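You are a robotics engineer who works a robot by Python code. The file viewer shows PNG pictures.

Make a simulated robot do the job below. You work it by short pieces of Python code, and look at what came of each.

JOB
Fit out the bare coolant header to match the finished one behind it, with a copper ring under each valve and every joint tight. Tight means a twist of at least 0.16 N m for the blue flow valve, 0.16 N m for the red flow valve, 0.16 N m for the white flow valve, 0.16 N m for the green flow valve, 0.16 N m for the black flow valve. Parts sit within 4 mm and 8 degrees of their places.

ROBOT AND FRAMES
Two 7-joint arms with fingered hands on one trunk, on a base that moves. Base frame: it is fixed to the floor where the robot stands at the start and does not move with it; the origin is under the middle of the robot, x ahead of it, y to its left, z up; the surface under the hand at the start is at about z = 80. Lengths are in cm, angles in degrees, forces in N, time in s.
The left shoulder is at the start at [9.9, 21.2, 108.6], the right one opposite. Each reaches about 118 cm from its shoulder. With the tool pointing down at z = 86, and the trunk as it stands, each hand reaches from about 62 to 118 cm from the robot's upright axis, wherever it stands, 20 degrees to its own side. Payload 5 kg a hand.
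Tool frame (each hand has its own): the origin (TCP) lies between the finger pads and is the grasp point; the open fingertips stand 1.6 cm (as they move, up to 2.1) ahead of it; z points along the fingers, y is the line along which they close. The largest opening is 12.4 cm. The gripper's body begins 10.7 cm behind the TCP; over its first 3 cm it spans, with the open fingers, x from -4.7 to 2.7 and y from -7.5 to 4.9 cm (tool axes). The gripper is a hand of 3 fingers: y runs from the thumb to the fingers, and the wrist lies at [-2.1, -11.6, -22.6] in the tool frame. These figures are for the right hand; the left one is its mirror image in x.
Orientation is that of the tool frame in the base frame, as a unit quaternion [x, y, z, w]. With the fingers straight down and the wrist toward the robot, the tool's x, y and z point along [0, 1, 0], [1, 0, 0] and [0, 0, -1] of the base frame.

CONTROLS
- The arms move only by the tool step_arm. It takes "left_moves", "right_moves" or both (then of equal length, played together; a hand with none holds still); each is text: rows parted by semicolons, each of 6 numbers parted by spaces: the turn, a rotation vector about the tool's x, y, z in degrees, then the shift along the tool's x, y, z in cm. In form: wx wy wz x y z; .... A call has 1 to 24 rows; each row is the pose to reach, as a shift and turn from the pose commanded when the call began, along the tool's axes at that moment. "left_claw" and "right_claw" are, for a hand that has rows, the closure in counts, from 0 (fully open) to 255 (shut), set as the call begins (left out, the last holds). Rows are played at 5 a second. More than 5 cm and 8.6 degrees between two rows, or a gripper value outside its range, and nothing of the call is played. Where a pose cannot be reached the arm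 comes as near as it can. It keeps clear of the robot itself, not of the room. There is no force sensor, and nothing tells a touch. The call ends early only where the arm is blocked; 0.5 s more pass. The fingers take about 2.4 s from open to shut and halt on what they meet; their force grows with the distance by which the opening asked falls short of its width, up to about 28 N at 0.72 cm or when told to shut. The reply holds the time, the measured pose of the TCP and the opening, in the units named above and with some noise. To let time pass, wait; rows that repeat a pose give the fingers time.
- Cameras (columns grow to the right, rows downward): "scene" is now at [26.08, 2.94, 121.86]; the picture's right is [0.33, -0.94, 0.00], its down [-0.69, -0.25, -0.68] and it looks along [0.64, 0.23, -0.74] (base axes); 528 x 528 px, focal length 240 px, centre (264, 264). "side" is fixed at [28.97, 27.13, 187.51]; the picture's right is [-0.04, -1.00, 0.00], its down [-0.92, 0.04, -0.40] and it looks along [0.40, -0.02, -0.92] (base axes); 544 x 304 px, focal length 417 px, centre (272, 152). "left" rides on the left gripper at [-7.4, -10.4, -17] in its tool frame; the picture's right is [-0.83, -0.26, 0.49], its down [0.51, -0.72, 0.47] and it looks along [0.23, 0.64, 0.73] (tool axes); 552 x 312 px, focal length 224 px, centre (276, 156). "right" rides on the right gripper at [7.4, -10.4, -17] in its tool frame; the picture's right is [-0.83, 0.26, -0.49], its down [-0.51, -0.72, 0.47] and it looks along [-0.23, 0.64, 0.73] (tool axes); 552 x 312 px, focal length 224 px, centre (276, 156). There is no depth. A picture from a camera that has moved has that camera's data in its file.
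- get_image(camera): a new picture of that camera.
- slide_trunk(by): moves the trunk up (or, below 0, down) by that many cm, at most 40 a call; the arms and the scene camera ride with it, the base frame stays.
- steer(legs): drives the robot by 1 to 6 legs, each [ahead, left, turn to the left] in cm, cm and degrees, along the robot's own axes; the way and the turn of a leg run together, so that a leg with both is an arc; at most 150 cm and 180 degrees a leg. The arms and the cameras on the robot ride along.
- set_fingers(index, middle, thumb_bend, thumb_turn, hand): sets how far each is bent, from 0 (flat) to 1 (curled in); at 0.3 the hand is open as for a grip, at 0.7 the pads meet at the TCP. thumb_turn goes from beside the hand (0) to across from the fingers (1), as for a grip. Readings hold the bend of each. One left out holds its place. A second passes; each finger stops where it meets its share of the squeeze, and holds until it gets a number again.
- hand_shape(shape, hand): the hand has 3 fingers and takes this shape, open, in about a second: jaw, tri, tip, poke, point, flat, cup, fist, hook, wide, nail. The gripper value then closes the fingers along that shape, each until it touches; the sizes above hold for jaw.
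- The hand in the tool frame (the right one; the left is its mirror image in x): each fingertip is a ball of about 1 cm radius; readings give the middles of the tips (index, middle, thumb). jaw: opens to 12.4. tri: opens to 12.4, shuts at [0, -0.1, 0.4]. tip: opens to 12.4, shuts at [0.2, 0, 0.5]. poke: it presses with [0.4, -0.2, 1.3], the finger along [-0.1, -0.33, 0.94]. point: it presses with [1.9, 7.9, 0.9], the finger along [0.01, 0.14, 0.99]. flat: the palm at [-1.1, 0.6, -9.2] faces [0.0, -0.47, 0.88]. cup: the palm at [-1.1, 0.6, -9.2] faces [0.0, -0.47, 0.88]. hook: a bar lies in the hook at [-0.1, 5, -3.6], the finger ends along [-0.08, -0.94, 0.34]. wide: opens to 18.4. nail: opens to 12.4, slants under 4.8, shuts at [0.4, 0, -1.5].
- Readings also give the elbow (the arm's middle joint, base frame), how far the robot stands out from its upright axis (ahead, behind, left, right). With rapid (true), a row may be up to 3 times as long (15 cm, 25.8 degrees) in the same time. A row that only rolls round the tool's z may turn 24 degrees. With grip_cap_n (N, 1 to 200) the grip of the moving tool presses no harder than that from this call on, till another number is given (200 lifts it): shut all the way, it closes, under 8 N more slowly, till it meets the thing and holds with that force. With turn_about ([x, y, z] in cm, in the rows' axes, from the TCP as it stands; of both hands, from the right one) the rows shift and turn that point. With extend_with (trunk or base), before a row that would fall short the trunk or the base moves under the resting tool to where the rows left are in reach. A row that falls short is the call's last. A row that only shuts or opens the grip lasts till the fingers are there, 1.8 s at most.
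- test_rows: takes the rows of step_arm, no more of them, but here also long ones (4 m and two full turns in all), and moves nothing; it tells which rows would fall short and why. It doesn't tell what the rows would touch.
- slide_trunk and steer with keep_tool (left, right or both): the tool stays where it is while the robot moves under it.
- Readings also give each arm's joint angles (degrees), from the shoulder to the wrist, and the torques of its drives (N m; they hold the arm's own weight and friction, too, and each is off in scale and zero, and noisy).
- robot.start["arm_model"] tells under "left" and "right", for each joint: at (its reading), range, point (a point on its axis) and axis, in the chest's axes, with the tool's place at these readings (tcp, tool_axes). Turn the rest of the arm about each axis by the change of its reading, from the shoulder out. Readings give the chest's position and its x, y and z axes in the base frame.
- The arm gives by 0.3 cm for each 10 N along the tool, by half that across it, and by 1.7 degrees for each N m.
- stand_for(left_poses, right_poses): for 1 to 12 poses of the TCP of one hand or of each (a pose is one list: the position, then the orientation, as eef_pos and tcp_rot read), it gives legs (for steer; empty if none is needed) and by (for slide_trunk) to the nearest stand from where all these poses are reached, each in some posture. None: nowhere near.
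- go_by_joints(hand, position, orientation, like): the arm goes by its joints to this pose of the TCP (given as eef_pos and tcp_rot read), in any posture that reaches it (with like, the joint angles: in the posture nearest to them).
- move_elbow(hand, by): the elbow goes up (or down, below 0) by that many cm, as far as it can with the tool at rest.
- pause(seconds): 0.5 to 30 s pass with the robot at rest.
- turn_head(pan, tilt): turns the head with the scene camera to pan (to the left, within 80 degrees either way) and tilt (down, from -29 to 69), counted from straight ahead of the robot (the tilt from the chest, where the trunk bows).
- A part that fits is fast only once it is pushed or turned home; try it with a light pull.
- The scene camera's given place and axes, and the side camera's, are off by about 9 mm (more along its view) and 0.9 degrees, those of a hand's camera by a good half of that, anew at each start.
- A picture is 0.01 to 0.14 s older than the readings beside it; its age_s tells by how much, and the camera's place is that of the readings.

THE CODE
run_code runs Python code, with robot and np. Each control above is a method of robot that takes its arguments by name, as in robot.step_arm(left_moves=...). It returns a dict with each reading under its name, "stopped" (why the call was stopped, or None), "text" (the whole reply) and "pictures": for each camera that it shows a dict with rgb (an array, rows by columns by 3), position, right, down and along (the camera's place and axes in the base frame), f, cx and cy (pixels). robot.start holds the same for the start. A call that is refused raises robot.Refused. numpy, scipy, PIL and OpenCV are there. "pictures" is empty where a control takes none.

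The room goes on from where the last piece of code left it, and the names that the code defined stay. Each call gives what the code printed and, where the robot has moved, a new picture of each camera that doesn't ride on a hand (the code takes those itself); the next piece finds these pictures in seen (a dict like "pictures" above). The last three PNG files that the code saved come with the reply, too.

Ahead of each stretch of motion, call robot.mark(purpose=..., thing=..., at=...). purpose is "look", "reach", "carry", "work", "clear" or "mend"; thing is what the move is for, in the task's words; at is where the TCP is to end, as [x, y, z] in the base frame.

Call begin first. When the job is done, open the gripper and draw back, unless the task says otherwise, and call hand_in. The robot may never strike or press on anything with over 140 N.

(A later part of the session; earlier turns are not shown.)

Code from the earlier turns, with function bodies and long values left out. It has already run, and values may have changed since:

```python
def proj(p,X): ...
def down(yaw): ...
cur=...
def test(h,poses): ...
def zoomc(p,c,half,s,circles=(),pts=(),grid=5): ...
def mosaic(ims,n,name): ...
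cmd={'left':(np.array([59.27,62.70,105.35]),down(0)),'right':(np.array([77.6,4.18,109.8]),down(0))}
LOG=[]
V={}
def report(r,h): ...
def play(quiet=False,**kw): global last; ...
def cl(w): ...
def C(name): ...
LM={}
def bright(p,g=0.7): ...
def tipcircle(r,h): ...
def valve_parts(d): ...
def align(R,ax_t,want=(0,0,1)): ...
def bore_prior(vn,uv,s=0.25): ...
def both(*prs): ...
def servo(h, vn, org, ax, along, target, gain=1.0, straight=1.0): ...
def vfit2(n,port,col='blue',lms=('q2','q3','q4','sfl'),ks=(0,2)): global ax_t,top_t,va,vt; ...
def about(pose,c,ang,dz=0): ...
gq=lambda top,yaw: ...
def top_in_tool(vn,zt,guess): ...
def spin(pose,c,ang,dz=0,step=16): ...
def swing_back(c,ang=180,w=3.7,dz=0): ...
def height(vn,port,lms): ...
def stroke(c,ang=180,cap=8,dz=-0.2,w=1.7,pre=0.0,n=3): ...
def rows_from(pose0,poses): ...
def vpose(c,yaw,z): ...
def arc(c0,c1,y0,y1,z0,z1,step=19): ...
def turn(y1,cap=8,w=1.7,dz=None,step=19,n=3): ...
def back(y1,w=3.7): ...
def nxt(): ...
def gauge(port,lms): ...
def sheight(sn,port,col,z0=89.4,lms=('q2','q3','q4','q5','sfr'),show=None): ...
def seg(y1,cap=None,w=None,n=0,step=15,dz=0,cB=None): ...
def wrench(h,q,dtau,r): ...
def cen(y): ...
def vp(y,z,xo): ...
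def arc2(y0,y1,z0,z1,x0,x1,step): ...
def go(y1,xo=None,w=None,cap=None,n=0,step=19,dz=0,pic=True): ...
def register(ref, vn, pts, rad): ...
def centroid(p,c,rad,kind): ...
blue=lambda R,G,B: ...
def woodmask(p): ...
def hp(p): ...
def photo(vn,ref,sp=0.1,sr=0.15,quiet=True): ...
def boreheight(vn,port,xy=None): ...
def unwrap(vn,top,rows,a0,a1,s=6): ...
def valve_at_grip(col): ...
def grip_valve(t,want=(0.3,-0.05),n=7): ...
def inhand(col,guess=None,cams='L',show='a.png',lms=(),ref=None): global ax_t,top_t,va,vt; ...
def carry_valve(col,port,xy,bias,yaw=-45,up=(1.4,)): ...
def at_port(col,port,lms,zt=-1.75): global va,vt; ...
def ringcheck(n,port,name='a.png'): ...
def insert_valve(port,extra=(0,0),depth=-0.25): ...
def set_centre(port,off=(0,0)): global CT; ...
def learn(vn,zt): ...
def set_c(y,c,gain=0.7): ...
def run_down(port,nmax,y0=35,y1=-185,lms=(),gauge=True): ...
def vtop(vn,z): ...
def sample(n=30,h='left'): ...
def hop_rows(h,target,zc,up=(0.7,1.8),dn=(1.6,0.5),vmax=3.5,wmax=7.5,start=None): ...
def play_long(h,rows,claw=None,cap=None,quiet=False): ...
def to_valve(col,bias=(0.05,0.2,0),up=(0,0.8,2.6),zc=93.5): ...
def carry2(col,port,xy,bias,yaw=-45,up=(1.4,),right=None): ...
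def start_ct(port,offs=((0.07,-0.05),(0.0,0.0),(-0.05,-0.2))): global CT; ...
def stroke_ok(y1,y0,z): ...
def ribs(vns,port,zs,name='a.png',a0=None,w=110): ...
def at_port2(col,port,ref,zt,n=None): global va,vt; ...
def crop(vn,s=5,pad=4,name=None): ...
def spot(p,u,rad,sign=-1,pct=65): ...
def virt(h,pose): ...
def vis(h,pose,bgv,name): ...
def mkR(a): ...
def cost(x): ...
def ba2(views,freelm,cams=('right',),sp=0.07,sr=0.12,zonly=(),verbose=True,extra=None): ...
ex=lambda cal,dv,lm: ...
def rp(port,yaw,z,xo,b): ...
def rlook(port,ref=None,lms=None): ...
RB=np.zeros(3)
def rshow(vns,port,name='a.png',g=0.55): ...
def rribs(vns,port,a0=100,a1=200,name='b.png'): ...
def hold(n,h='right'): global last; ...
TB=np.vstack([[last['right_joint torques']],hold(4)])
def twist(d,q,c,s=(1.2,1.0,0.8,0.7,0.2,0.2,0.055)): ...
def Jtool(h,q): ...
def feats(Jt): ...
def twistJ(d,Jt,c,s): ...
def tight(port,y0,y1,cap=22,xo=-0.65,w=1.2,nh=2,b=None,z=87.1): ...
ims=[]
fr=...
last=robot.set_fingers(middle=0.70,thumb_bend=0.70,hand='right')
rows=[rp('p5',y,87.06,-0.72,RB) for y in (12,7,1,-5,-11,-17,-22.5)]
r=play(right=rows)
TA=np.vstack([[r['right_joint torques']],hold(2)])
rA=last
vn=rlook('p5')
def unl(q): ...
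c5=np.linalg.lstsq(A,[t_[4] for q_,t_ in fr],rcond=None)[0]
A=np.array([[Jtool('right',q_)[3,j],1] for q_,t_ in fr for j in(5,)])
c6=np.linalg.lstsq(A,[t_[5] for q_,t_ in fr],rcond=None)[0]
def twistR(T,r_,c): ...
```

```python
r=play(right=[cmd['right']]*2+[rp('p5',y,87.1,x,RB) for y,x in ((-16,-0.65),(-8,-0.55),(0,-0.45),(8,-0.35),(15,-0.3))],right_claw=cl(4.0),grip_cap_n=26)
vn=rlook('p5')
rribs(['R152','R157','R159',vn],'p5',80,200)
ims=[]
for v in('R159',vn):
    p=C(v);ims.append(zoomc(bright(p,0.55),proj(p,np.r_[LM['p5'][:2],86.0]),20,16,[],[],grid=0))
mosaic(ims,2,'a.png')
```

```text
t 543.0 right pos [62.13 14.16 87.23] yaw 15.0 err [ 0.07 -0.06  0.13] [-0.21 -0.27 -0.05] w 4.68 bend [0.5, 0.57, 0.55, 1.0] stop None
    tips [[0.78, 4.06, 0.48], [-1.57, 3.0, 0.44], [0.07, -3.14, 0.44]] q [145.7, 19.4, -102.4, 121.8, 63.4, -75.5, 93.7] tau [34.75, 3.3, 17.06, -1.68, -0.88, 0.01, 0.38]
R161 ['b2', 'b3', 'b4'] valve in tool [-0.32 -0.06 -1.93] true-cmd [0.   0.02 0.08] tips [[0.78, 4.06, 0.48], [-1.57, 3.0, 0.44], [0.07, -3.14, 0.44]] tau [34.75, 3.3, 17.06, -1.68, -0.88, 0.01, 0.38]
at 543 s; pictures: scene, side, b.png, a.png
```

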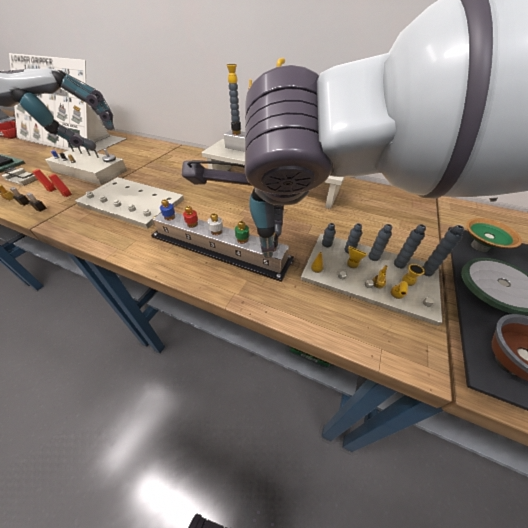

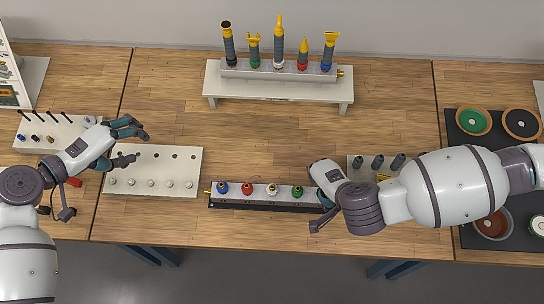

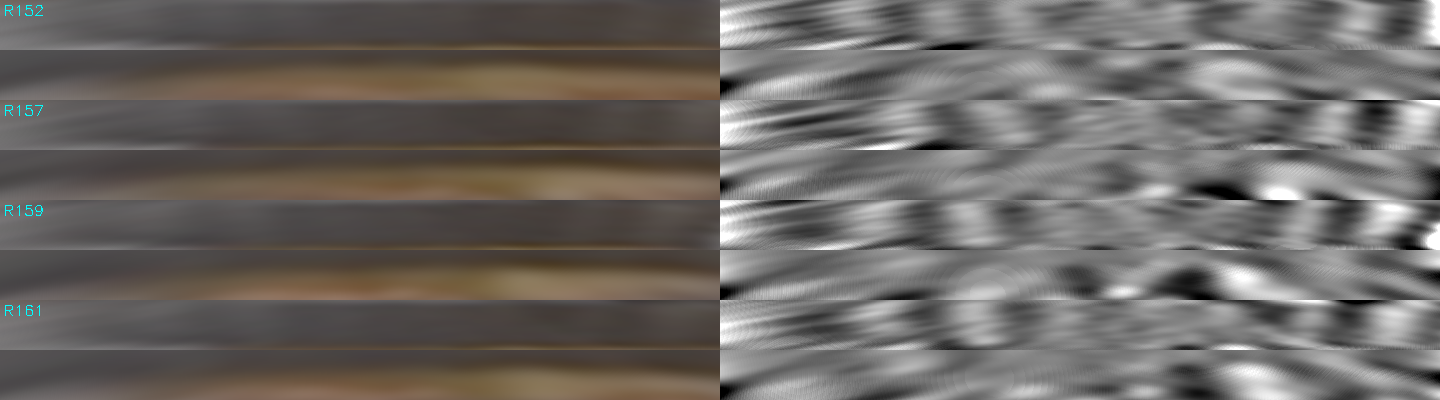

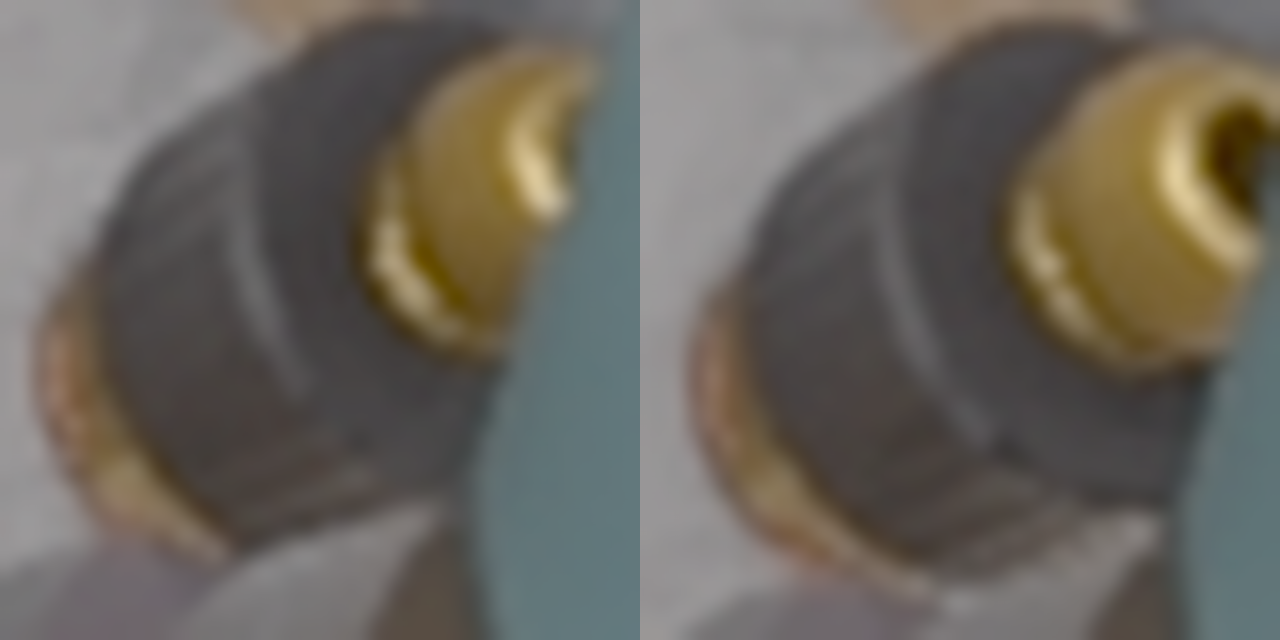

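```python
r=play(right=[rp('p5',15,87.0,-0.3,RB)]*3,right_claw=cl(0.3),grip_cap_n=26);print(tipcircle(r,'right'));twistR([r['right_joint torques']],r,[-0.3,0,0.4])
r=play(right=[rp('p5',y,87.0,x,RB) for y,x in((14,-0.15),(11,0.1),(8,0.35),(5,0.55))]);c=tipcircle(r,'right');print(c)
TA=np.vstack([[r['right_joint torques']],hold(3)]);twistR(TA,last,np.r_[c[0],0.4])
vn=rlook('p5');rshow(['R161',vn],'p5');rribs(['R159','R161',vn],'p5',80,200)
```

```text
t 544.9 right pos [61.99 14.22 87.04] yaw 15.0 err [-0.07  0.    0.04] [-0.07 -0.09 -0.05] w 2.26 bend [0.64, 0.63, 0.62, 1.0] stop None
    tips [[0.92, 1.88, 0.52], [-1.53, 2.04, 0.52], [0.01, -2.42, 0.41]] q [145.4, 19.3, -102.9, 121.8, 62.9, -75.1, 94.2] tau [34.64, 1.85, 16.28, -0.28, -0.71, 0.17, 0.24]
(array([-0.44, -0.08]), np.float64(2.383639516734043))
dtau [0.08 0.09 0.06] F [ 0.46 -0.3   0.01] Mz 0.05
t 546.0 right pos [62.03 14.18 86.96] yaw 5.7 err [-0.16  0.81 -0.04] [ 0.1  -0.4   0.68] w 1.88 bend [0.65, 0.64, 0.63, 1.0] stop None
    tips [[1.05, 1.71, 0.49], [-1.65, 1.9, 0.51], [0.02, -2.14, 0.25]] q [145.3, 17.5, -102.5, 121.5, 63.7, -81.2, 103.0] tau [36.15, 11.64, 12.34, -1.89, -0.39, -3.22, -0.64]
(array([-0.42,  0.04]), np.float64(2.2263299102113585))
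546.5 [36.07, 12.29, 11.11, -2.13, -0.23, -3.43, -0.53] [[1.05, 1.71, 0.49], [-1.65, 1.71, 0.44], [0.02, -2.14, 0.25]] [62.03, 14.17, 86.96]
547.0 [36.2, 12.55, 11.36, -2.31, -0.29, -3.41, -0.61] [[1.05, 1.71, 0.49], [-1.65, 1.71, 0.44], [0.02, -2.14, 0.25]] [62.03, 14.17, 86.96]
547.5 [35.38, 12.13, 11.97, -2.1, -0.38, -3.54, -0.47] [[1.05, 1.71, 0.49], [-1.65, 1.71, 0.44], [0.02, -2.14, 0.25]] [62.03, 14.17, 86.96]
dtau [ 0.48 -3.34 -0.74] F [-13.72   0.74   0.05] Mz -0.16
R162 ['b2', 'b3', 'b4'] valve in tool [-0.14  0.03 -2.14] true-cmd [-0.14  0.68 -0.03] tips [[1.05, 1.71, 0.49], [-1.65, 1.71, 0.44], [0.02, -2.14, 0.25]] tau [35.38, 12.13, 11.97, -2.1, -0.38, -3.54, -0.47]
at 548 s; pictures: scene, side, a.png, b.png
```

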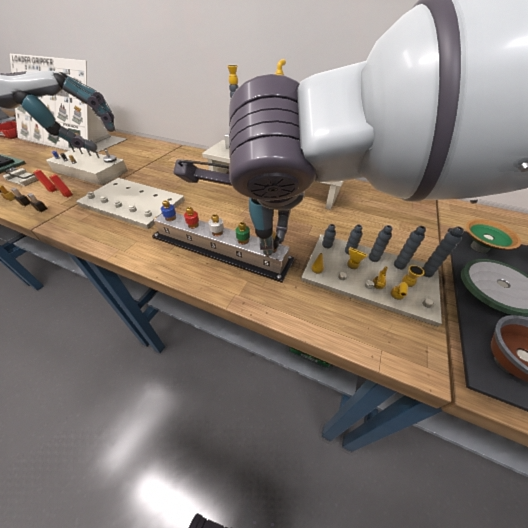

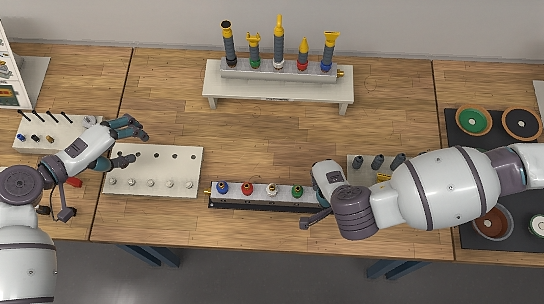

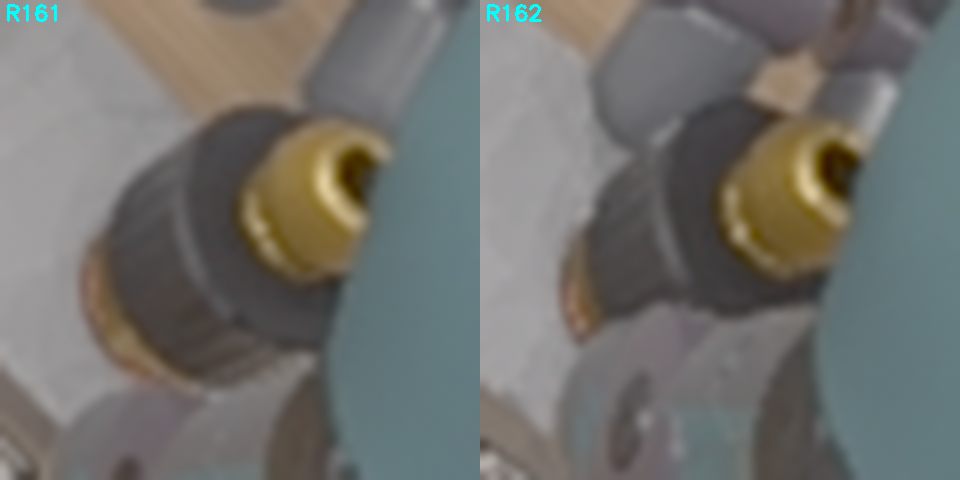

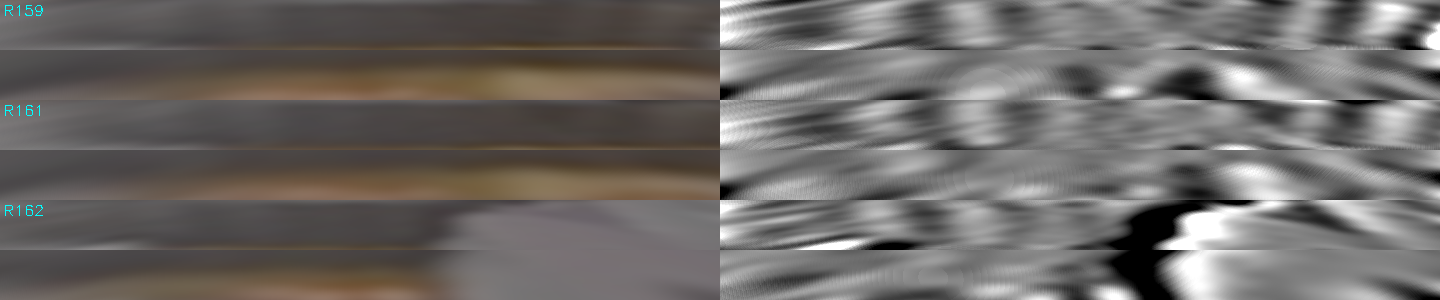

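```python
r=play(right=[rp('p5',y,87.0,x,RB) for y,x in((3,0.55),(-2,0.55),(-7,0.55),(-12,0.55),(-15,0.55))]);c=tipcircle(r,'right');print(c)
TA=np.vstack([[r['right_joint torques']],hold(3)]);twistR(TA,last,np.r_[c[0],0.4])
vn=rlook('p5');rshow(['R162',vn],'p5');rribs(['R161','R162',vn],'p5',60,180)
```

```text
t 548.9 right pos [62.14 14.27 87.02] yaw -13.8 err [0.14 0.9  0.02] [ 0.39 -0.13  1.19] w 1.85 bend [0.65, 0.64, 0.63, 1.0] stop None
    tips [[1.16, 1.76, 0.5], [-1.62, 1.87, 0.43], [-0.38, -2.11, 0.24]] q [145.8, 12.6, -102.3, 118.2, 69.4, -92.0, 120.2] tau [34.16, 14.05, 8.75, 0.57, 1.16, -4.72, -0.58]
(array([-0.3,  0.1]), np.float64(2.210266733153355))
549.4 [35.31, 14.37, 9.11, 0.09, 1.42, -4.7, -0.6] [[1.16, 1.76, 0.5], [-1.62, 1.87, 0.43], [-0.38, -2.11, 0.24]] [62.14, 14.26, 87.02]
549.9 [33.7, 14.38, 9.18, 1.12, 1.26, -4.62, -0.6] [[1.16, 1.76, 0.5], [-1.62, 1.87, 0.43], [-0.38, -2.11, 0.24]] [62.14, 14.26, 87.02]
550.4 [33.41, 13.0, 9.39, 0.69, 1.35, -4.66, -0.56] [[1.16, 1.76, 0.5], [-1.62, 1.87, 0.43], [-0.38, -2.11, 0.24]] [62.14, 14.26, 87.02]
dtau [ 2.07 -4.35 -0.76] F [-18.66   1.84   0.03] Mz 0.06
R163 ['b2', 'b3', 'b4'] valve in tool [-0.17 -0.01 -2.25] true-cmd [ 0.14  0.72 -0.14] tips [[1.16, 1.76, 0.5], [-1.62, 1.87, 0.43], [-0.38, -2.11, 0.24]] tau [33.41, 13.0, 9.39, 0.69, 1.35, -4.66, -0.56]
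at 550 s; pictures: scene, side, a.png, b.png
```

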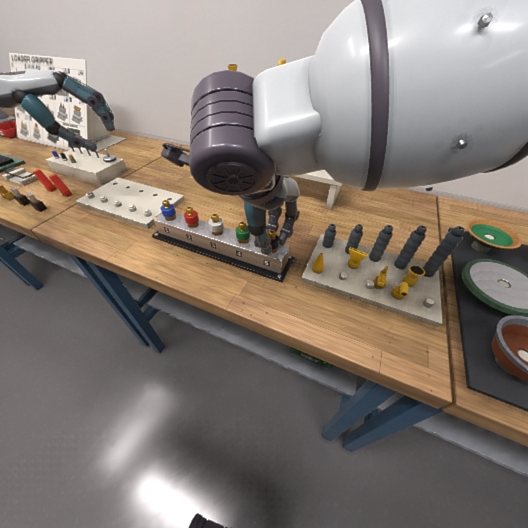

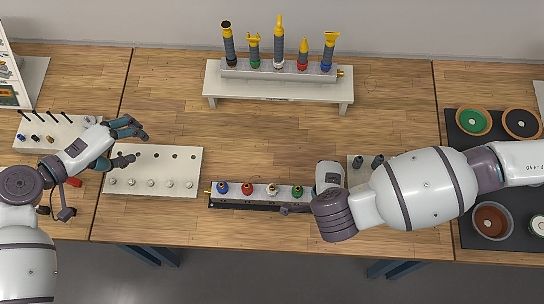

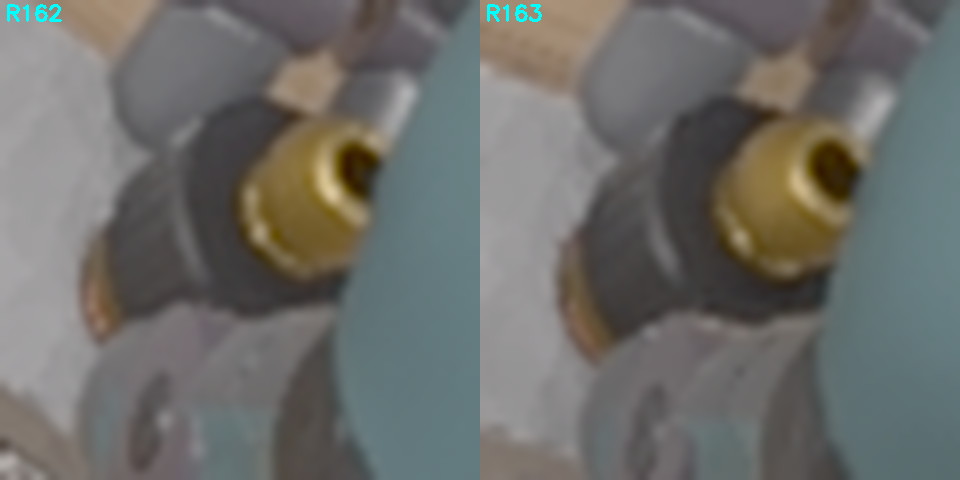

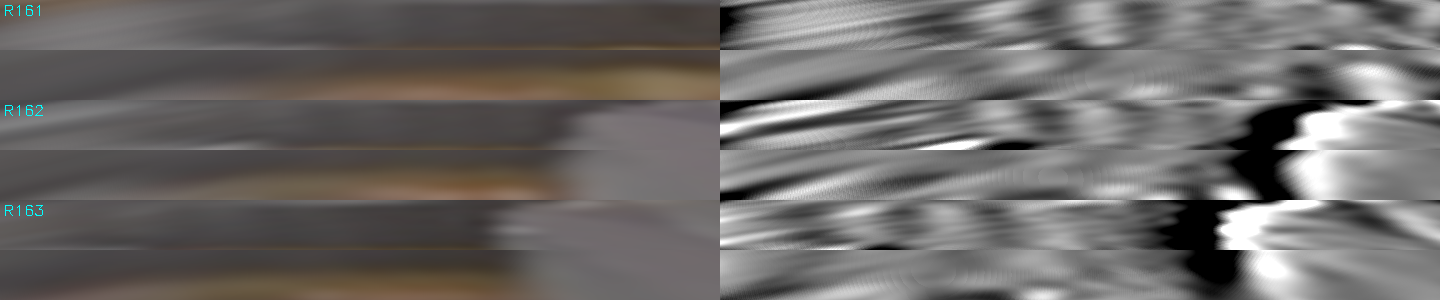

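```python
r=play(right=[rp('p5',y,87.0,x,RB) for y,x in((-17,0.55),(-22,0.55),(-27,0.55),(-29,0.55))]);c=tipcircle(r,'right');print(c)
TA=np.vstack([[r['right_joint torques']],hold(2)]);twistR(TA,last,np.r_[c[0],0.4])
vn=rlook('p5');rshow(['R162','R163',vn],'p5');rribs(['R161','R162','R163',vn],'p5',50,170)
```

```text
t 551.4 right pos [62.11 14.04 86.92] yaw -28.3 err [ 0.24  0.63 -0.08] [ 0.29 -0.49  0.69] w 1.76 bend [0.64, 0.66, 0.63, 1.0] stop None
    tips [[1.15, 1.86, 0.54], [-1.58, 1.64, 0.43], [-0.62, -1.98, 0.36]] q [146.1, 9.0, -102.1, 114.8, 75.1, -99.2, 132.1] tau [33.1, 9.43, 11.55, 1.02, 1.6, -3.33, -0.23]
(array([-0.08,  0.1 ]), np.float64(2.148404399302816))
551.9 [34.13, 9.92, 12.12, 1.01, 1.61, -3.15, -0.43] [[1.15, 1.86, 0.54], [-1.58, 1.64, 0.43], [-0.62, -1.98, 0.36]] [62.11, 14.04, 86.92]
552.4 [33.32, 9.14, 12.16, 1.19, 1.6, -2.97, -0.45] [[1.15, 1.86, 0.54], [-1.58, 1.64, 0.43], [-0.62, -1.98, 0.36]] [62.11, 14.04, 86.92]
dtau [ 2.31 -2.67 -0.55] F [-13.58   0.55   0.08] Mz 0.06
R164 ['b3', 'b4'] valve in tool [ 0.07 -0.12 -2.34] true-cmd [ 0.31  0.39 -0.23] tips [[1.15, 1.86, 0.54], [-1.58, 1.64, 0.43], [-0.62, -1.98, 0.36]] tau [33.32, 9.14, 12.16, 1.19, 1.6, -2.97, -0.45]
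at 552 s; pictures: scene, side, a.png, b.png
```

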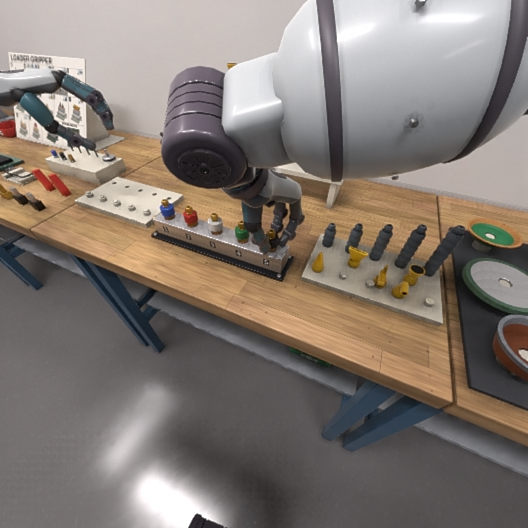

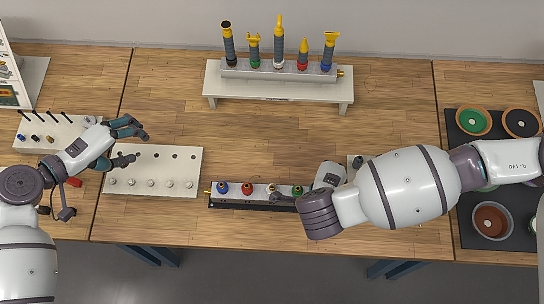

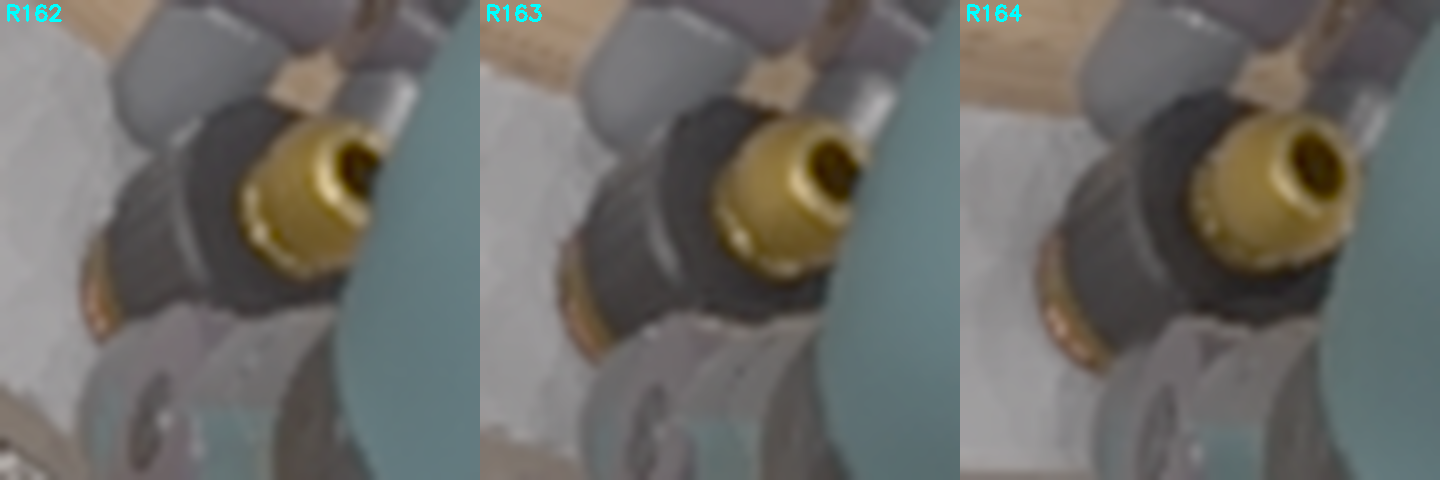

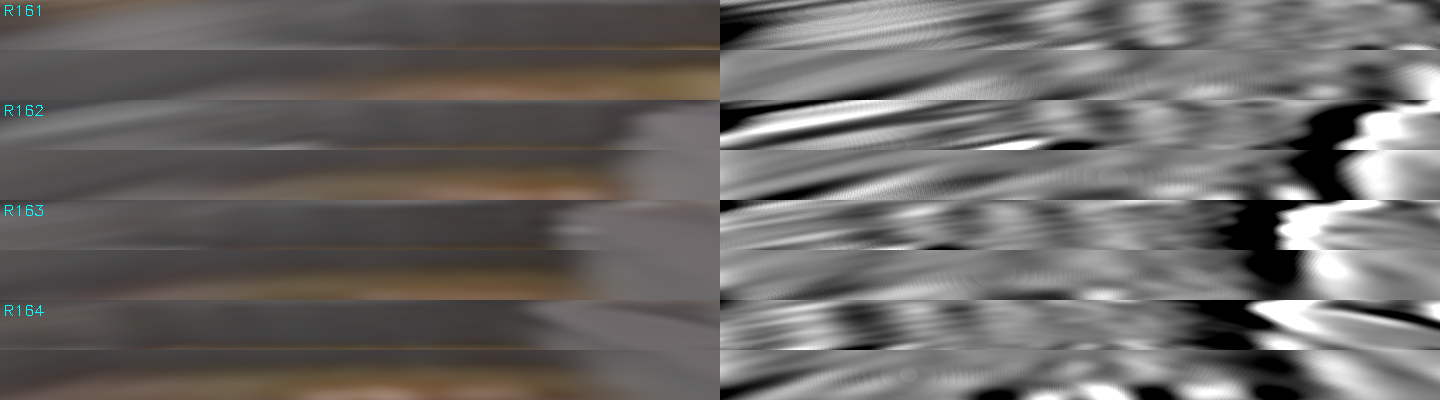

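```python
def slide(pa,pb,y0,y1,z=87.05,xo=-0.3,w=5.2):
    A=LM[pa][:2];B=LM[pb][:2]
    def P(f,y,x): return (np.r_[A+(B-A)*f,z]-down(y)@[x,-0.05,0],down(y))
    rows=[P(0,y0,0.1),P(0,y0,0.0)];y=y0
    while y<-14: y=min(y+8,-9);rows.append(P(0.0 if y<-13 else 0.06,y,0))
    rows+=[P(0.28,-6,-0.1),P(0.58,-4,-0.2),P(0.85,0,-0.3),P(0.98,6,xo)];y=6
    while y<y1: y=min(y+8,y1);rows.append(P(1,y,xo))
    cur['right']=cmd['right'];tx=test('right',rows);assert tx.startswith('every'),tx
    return play(right=rows,right_claw=cl(w))
robot.mark(purpose='reach',thing='green flow valve',at=list(rp('p4',20,87.05,-0.3,RB)[0]))
r=slide('p5','p4',-29,20)
vn=rlook('p4');G0=vn;rshow([vn],'p4');rribs([vn],'p4',80,200)
cur['right']=cmd['right'];print(test('right',[rp('p4',y,87.05,-0.3,RB) for y in (0,-20,-40,-50,-60,-70)]))
```

```text
t 554.9 right pos [62.71 20.69 87.12] yaw 20.0 err [0.11 0.08 0.07] [ 0.    0.   -0.05] w 5.1 bend [0.53, 0.53, 0.55, 1.0] stop None
    tips [[0.85, 3.53, 0.47], [-1.49, 3.61, 0.46], [0.11, -3.76, 0.44]] q [144.7, 12.8, -101.5, 115.4, 64.1, -72.7, 90.0] tau [35.08, 4.65, 17.86, -1.35, -0.97, 0.17, 0.42]
R165 ['b1', 'b2', 'b3'] valve in tool [-0.3  -0.11 -2.02] true-cmd [0.06 0.02 0.06] tips [[0.85, 3.53, 0.47], [-1.49, 3.61, 0.46], [0.11, -3.76, 0.44]] tau [35.08, 4.65, 17.86, -1.35, -0.97, 0.17, 0.42]
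every row is in reach
right fingertips at the last pose, as now bent (base frame): [[64.9, 17.4, 86.5], [62.7, 16.5, 86.5], [61.6, 23.9, 86.6]]
at 555 s; pictures: scene, side, a.png, b.png
```

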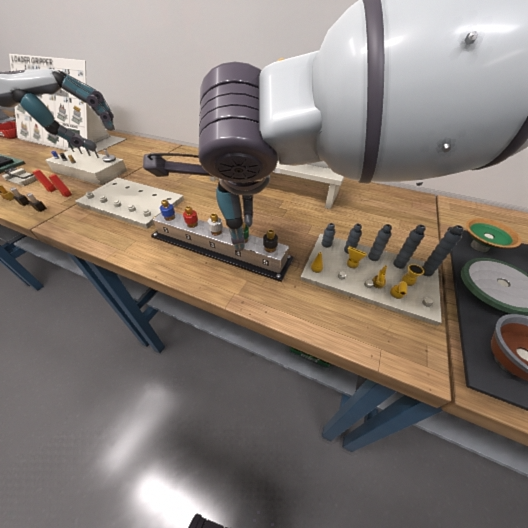

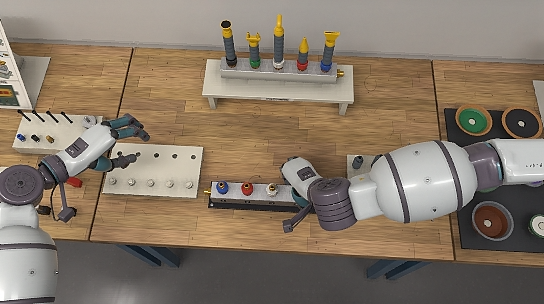

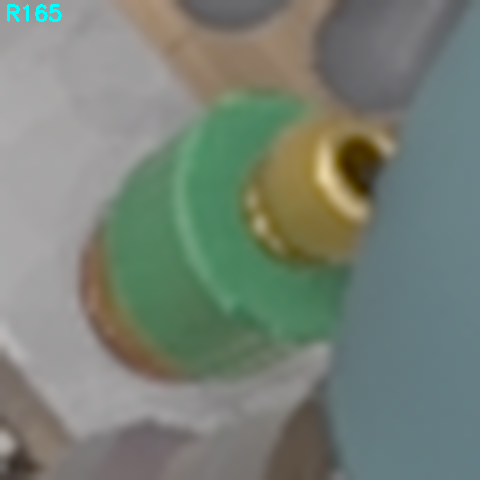

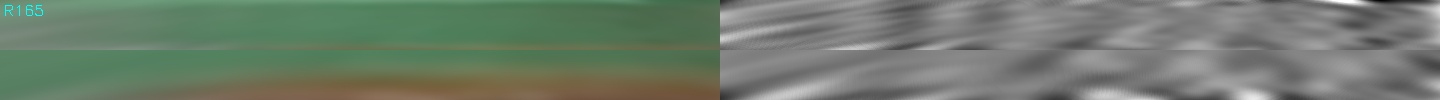

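```python
def twist_rows(port,y0,y1,x0,x1,z=87.0,step=6.5,b=None):
    b=RB if b is None else b
    n=int(np.ceil(abs(y1-y0)/step+1));ww=np.ones(n);ww[0]=ww[-1]=0.5
    return [rp(port,y0+(y1-y0)*f,z,x0+(x1-x0)*f,b) for f in np.cumsum(ww)/ww.sum()]
def state(port,r):
    c=tipcircle(r,'right');print('circle',c);twistR([r['right_joint torques']],r,np.r_[c[0],0.4]);return rlook(port)
robot.mark(purpose='work',thing='green flow valve',at=list(rp('p4',-50,87.0,0.3,RB)[0]))
r=play(right=[rp('p4',20,87.0,-0.3,RB)]*3+twist_rows('p4',20,-22,-0.3,-0.25),right_claw=cl(0.3),grip_cap_n=26)
vn=state('p4',r);rshow([G0,vn],'p4',g=0.8)
```

```text
t 558.8 right pos [62.84 20.73 86.96] yaw -21.9 err [ 0.05  0.2  -0.04] [-0.06 -0.32  0.14] w 2.09 bend [0.66, 0.64, 0.63, 1.0] stop None
    tips [[0.88, 1.69, 0.42], [-1.46, 1.92, 0.43], [0.07, -2.15, 0.34]] q [145.1, 2.4, -101.3, 107.6, 73.7, -96.7, 125.7] tau [34.59, 7.06, 14.74, -0.87, -0.38, -1.28, -0.11]
circle (array([-0.47, -0.03]), np.float64(2.187238842567584))
dtau [ 0.36 -0.88 -0.29] F [-3.93  1.05 -0.04] Mz -0.15
R166 ['b2', 'b3'] valve in tool [-0.37 -0.15 -2.27] true-cmd [ 0.15  0.06 -0.14] tips [[0.88, 1.69, 0.42], [-1.46, 1.92, 0.43], [0.07, -2.15, 0.34]] tau [34.59, 7.06, 14.74, -0.87, -0.38, -1.28, -0.11]
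at 559 s; pictures: scene, side, a.png
```

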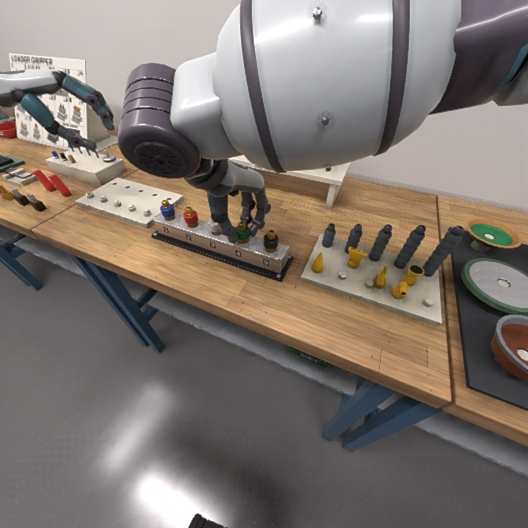

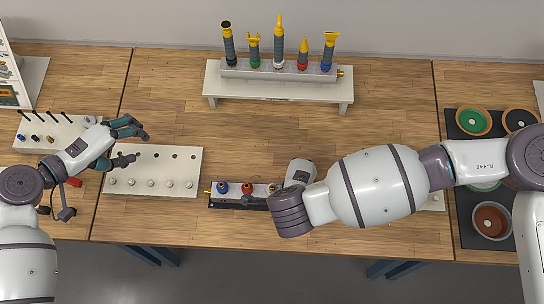

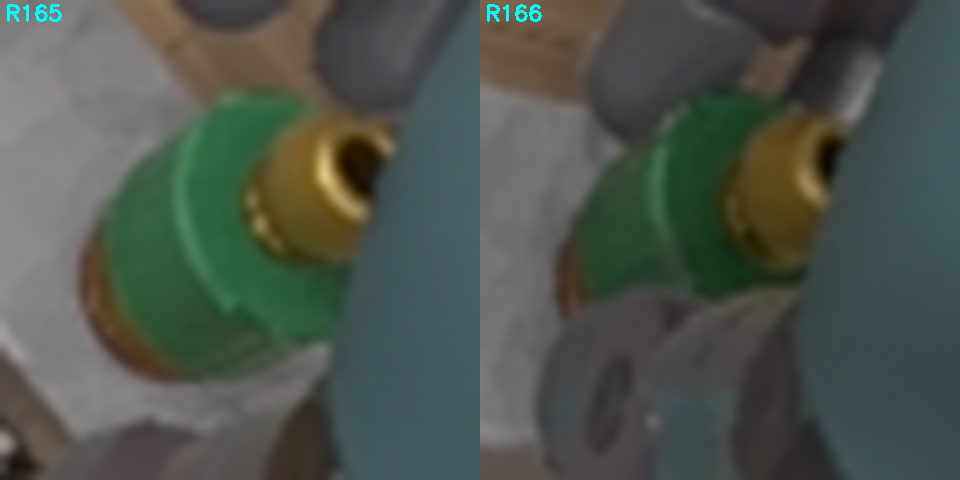

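```python
r=play(right=twist_rows('p4',-22,-62,-0.25,0.0))
vn=state('p4',r);rshow([G0,'R166',vn],'p4',g=0.8)
```

```text
t 560.8 right pos [63.09 20.55 87.02] yaw -61.4 err [0.42 0.28 0.02] [ 0.22 -0.42  0.6 ] w 1.98 bend [0.67, 0.64, 0.63, 1.0] stop None
    tips [[1.05, 1.61, 0.35], [-1.63, 2.07, 0.29], [-0.41, -2.13, 0.3]] q [141.1, -4.2, -98.7, 94.3, 88.2, -113.6, 156.1] tau [33.3, 6.76, 13.28, 2.5, 2.58, -2.82, -0.27]
circle (array([-0.59,  0.1 ]), np.float64(2.2322772048698103))
dtau [ 3.12 -2.11 -0.45] F [-14.35   2.73  -0.07] Mz 0.20
R167 ['b3'] valve in tool [-0.49  0.03 -1.95] true-cmd [0.41 0.3  0.17] tips [[1.05, 1.61, 0.35], [-1.63, 2.07, 0.29], [-0.41, -2.13, 0.3]] tau [33.3, 6.76, 13.28, 2.5, 2.58, -2.82, -0.27]
at 561 s; pictures: scene, side, a.png
```

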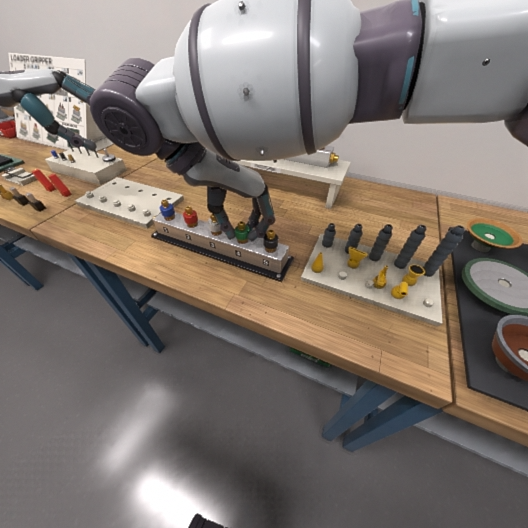

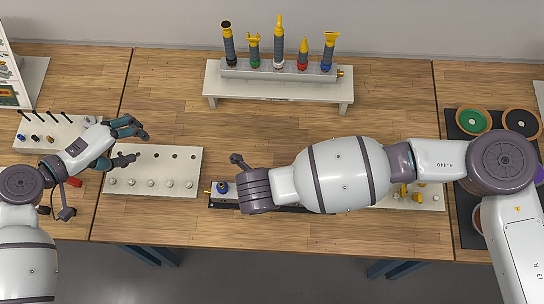

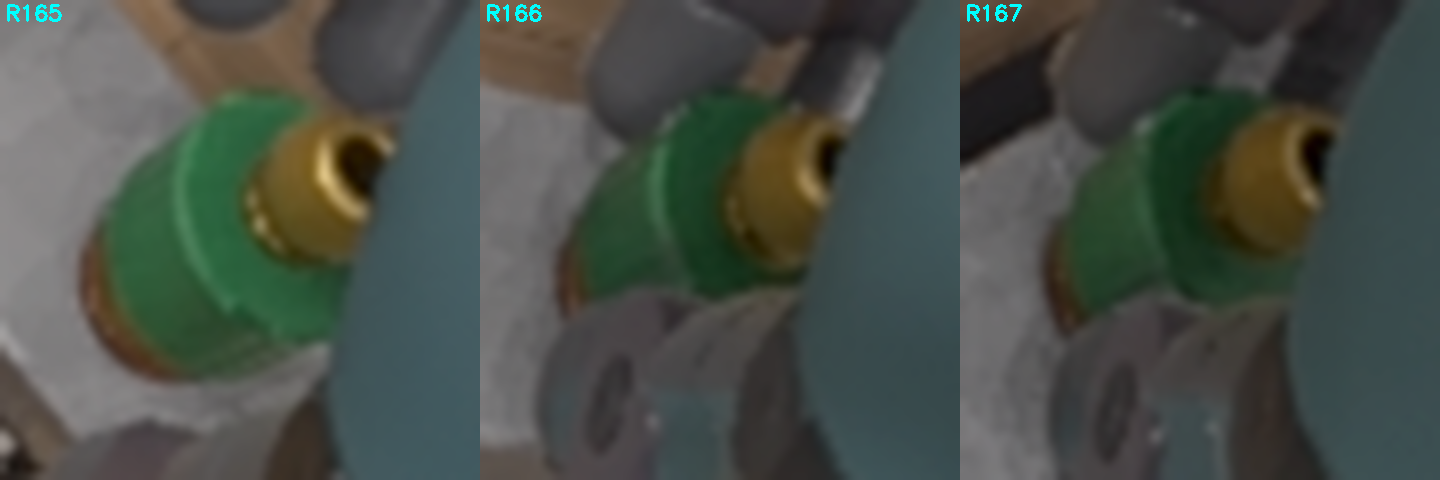

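```python
rows=[rp('p4',y,87.0,x,RB) for y,x in((-63,0.15),(-66,0.35),(-70,0.5),(-73,0.55),(-75,0.55))]
cur['right']=cmd['right'];tx=test('right',rows);print(tx);assert tx.startswith('every')
r=play(right=rows)
vn=state('p4',r);rshow(['R167',vn],'p4',g=0.6);rribs(['R167',vn],'p4',0,120)
```

```text
every row is in reach
right fingertips at the last pose, as now bent (base frame): [[63.5, 18.9, 86.6], [61.1, 17.8, 86.6], [61.2, 22.1, 86.7]]
t 562.1 right pos [63.23 20.63 86.96] yaw -73.7 err [ 1.1   0.51 -0.04] [-0.39 -0.51  1.33] w 1.95 bend [0.68, 0.63, 0.63, 1.0] stop None
    tips [[1.08, 1.49, 0.37], [-1.42, 2.05, 0.51], [-0.81, -2.15, 0.15]] q [141.1, -6.1, -99.8, 89.6, 94.8, -115.4, 165.8] tau [29.22, 1.57, 14.46, 10.43, 6.66, -3.48, -0.44]
circle (array([-0.56,  0.03]), np.float64(2.1949916082533414))
dtau [ 7.12 -2.72 -0.62] F [-29.51   3.4    0.01] Mz 0.85
R168 ['b3'] valve in tool [-0.53  0.09 -2.12] true-cmd [1.02 0.4  0.01] tips [[1.08, 1.49, 0.37], [-1.42, 2.05, 0.51], [-0.81, -2.15, 0.15]] tau [29.22, 1.57, 14.46, 10.43, 6.66, -3.48, -0.44]
at 562 s; pictures: scene, side, a.png, b.png
```

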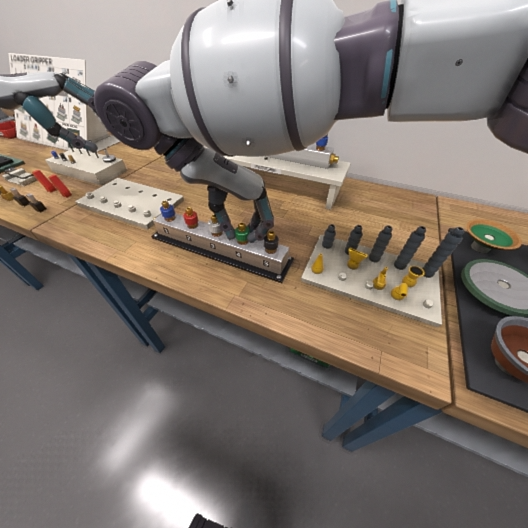

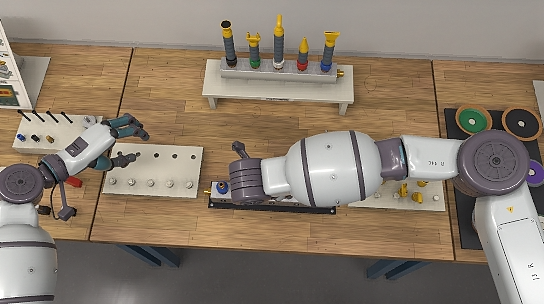

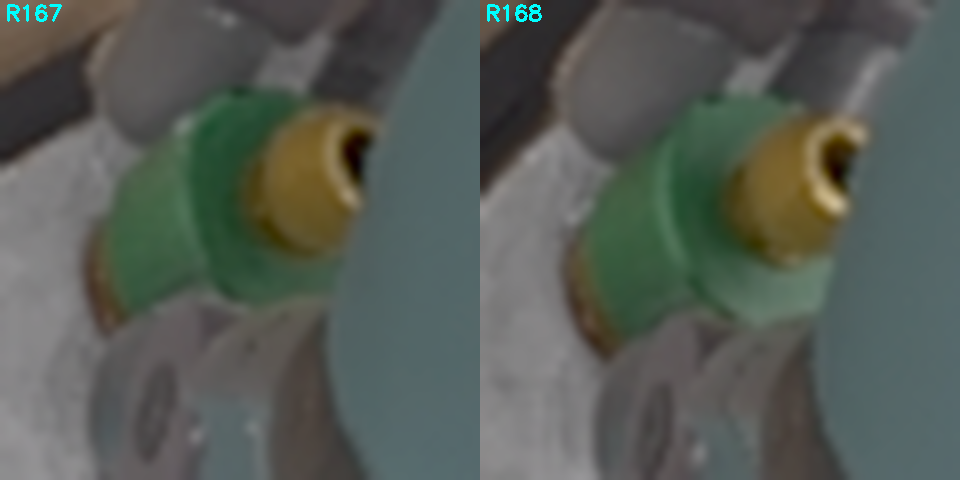

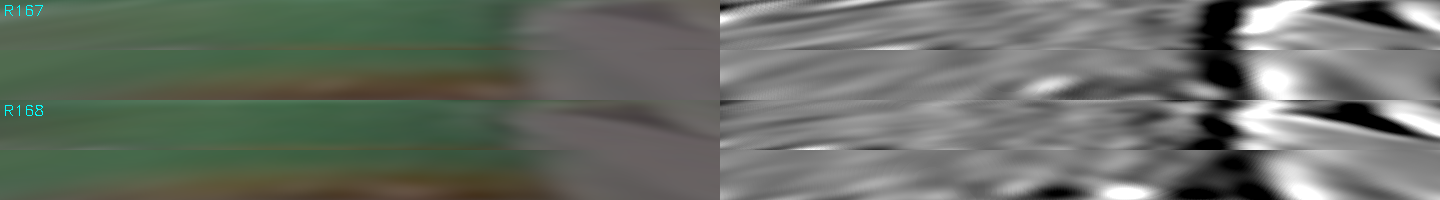

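```python
print([j['range'] for j in robot.start['arm_model']['right']['joints']] if 'joints' in robot.start['arm_model']['right'] else robot.start['arm_model']['right'])
robot.mark(purpose='reach',thing='white flow valve',at=list(rp('p3',20,87.05,-0.3,RB)[0]))
r=play(right=[rp('p4',y,87.0,x,RB) for y,x in((-73,0.15),(-69,-0.25))])
r=play(right=[rp('p4',y,87.05,-0.3,RB) for y in(-67,-62,-50,-36)],right_claw=cl(3.4))
def slide(pa,pb,y0,y1,z=87.05,xo=-0.3,w=5.2,hold0=0):
    A=LM[pa][:2];B=LM[pb][:2]
    def P(f,y,x): return (np.r_[A+(B-A)*f,z]-down(y)@[x,-0.05,0],down(y))
    rows=[P(0,y0,xo)]*hold0;y=y0
    while y<-14: y=min(y+8,-9);rows.append(P(0.0 if y<-13 else 0.06,y,xo))
    rows+=[P(0.28,-6,xo),P(0.58,-4,xo),P(0.85,0,xo),P(0.98,6,xo)];y=6
    while y<y1: y=min(y+8,y1);rows.append(P(1,y,xo))
    cur['right']=cmd['right'];tx=test('right',rows);assert tx.startswith('every'),tx
    return play(right=rows,right_claw=cl(w))
r=slide('p4','p3',-36,22)
vn=rlook('p3');G0=vn;rshow([vn],'p3',g=1);rribs([vn],'p3',80,200)
cur['right']=cmd['right'];print(test('right',[rp('p3',y,87.05,-0.3,RB) for y in (0,-20,-40,-50,-60)]))
```

```text
{'at': [118.35, 15.26, -49.35, 99.13, 46.75, -115.17, 57.64], 'range': [[-66.0, 170.0], [-23.0, 147.0], [-147.0, 147.0], [2.0, 144.0], [-164.0, 164.0], [-115.0, 115.0], [-172.0, 172.0]], 'point': [[2.0, -12.8, 0.0], [2.0, -21.17, 0.0], [14.18, -24.95, 6.58], [42.14, -31.14, 24.32], [41.3, -20.85, 34.62], [33.3, 2.11, 52.24], [38.56, 2.11, 50.65]], 'axis': [[0.0, -1.0, 0.0], [0.4749, 0.0, -0.88], [0.849, -0.2632, 0.4582], [-0.5113, -0.6284, 0.5863], [-0.2666, 0.7645, 0.5869], [0.2447, -0.5353, 0.8084], [0.9571, 0.0, -0.2897]], 'slides': [False, False, False, False, False, False, False], 'tcp': [55.95, 4.24, 40.87], 'tool_axes': [[0.0, 1.0, 0.0001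], [0.8074, -0.0001, 0.59], [0.59, 0.0, -0.8074]]}
t 562.8 right pos [63.22 20.65 86.96] yaw -68.9 err [ 0.32  0.29 -0.04] [-0.16 -0.38  0.09] w 1.92 bend [0.68, 0.63, 0.63, 1.0] stop None
    tips [[1.0, 1.54, 0.39], [-1.56, 2.14, 0.49], [-0.72, -2.07, 0.3]] q [141.3, -5.7, -100.0, 90.9, 92.5, -114.2, 161.7] tau [35.54, 6.06, 15.0, 1.75, 2.25, -2.19, -0.28]
t 564.1 right pos [62.89 20.45 87.03] yaw -36.2 err [ 0.02 -0.08 -0.02] [-0.46 -0.11 -0.15] w 3.51 bend [0.58, 0.59, 0.6, 1.0] stop None
    tips [[0.88, 2.87, 0.56], [-1.58, 2.65, 0.51], [-0.11, -2.93, 0.32]] q [144.7, -0.5, -101.1, 103.1, 79.5, -103.3, 136.4] tau [35.19, 6.89, 16.95, -1.53, -0.67, -0.57, 0.28]
t 566.5 right pos [63.   27.21 87.12] yaw 21.9 err [-0.14  0.21  0.07] [ 0.1  -0.06 -0.14] w 5.04 bend [0.53, 0.53, 0.55, 1.0] stop None
    tips [[0.78, 3.48, 0.47], [-1.52, 3.56, 0.44], [-0.03, -3.67, 0.36]] q [143.9, 5.6, -100.4, 108.0, 64.9, -72.2, 88.3] tau [35.0, 5.41, 17.75, -1.26, -0.98, 0.06, 0.2]
R169 ['b1', 'b2'] valve in tool [-0.52 -0.19 -2.07] true-cmd [ 0.05  0.25 -0.01] tips [[0.78, 3.48, 0.47], [-1.52, 3.56, 0.44], [-0.03, -3.67, 0.36]] tau [35.0, 5.41, 17.75, -1.26, -0.98, 0.06, 0.2]
every row is in reach
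right fingertips at the last pose, as now bent (base frame): [[65.9, 24.2, 86.5], [63.9, 23.0, 86.5], [61.6, 30.0, 86.6]]
at 567 s; pictures: scene, side, a.png, b.png
```

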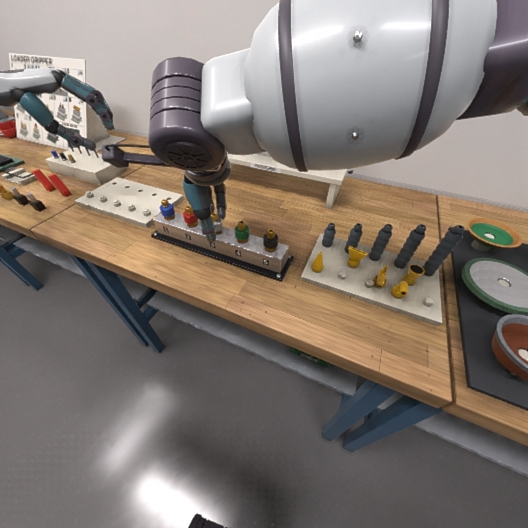

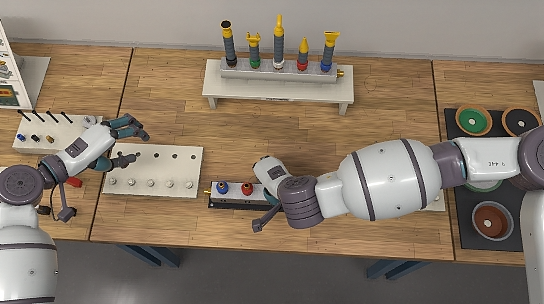

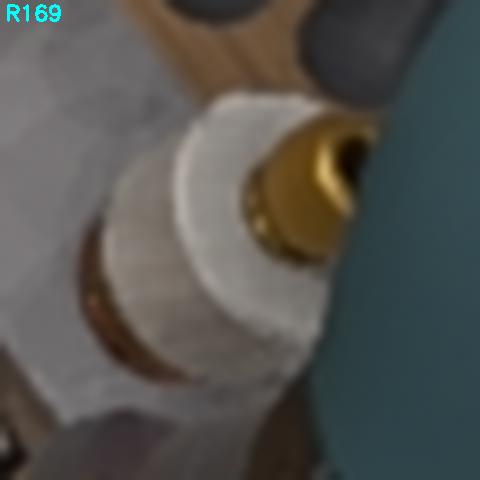

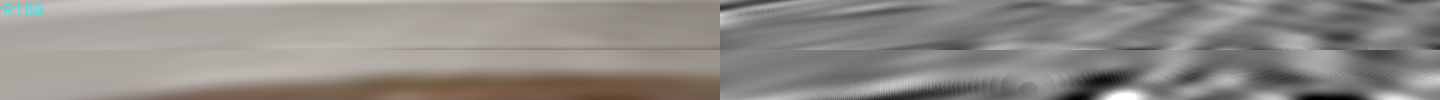

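```python
robot.mark(purpose='work',thing='white flow valve',at=list(rp('p3',-50,87.0,0.3,RB)[0]))
r=play(right=[rp('p3',22,87.0,-0.15,RB)]*3+twist_rows('p3',22,-36,-0.15,-0.1),right_claw=cl(0.3),grip_cap_n=26)
vn=state('p3',r);rshow([G0,vn],'p3',g=0.9)
```

```text
t 569.4 right pos [63.38 27.04 86.93] yaw -35.6 err [ 0.07  0.28 -0.07] [0.   0.   0.36] w 2.07 bend [0.65, 0.64, 0.63, 1.0] stop None
    tips [[0.89, 1.88, 0.39], [-1.61, 1.99, 0.53], [-0.25, -2.1, 0.32]] q [139.7, -7.1, -96.6, 94.1, 75.3, -107.4, 133.2] tau [34.06, 8.78, 15.26, -0.41, 0.0, -1.67, 0.01]
circle (array([-0.44,  0.11]), np.float64(2.2159965923954013))
dtau [ 0.7  -1.18 -0.17] F [-5.04  1.34 -0.05] Mz 0.05
R170 ['b1', 'b2'] valve in tool [-0.22 -0.14 -2.5 ] true-cmd [ 0.14  0.04 -0.4 ] tips [[0.89, 1.88, 0.39], [-1.61, 1.99, 0.53], [-0.25, -2.1, 0.32]] tau [34.06, 8.78, 15.26, -0.41, 0.0, -1.67, 0.01]
at 569 s; pictures: scene, side, a.png
```

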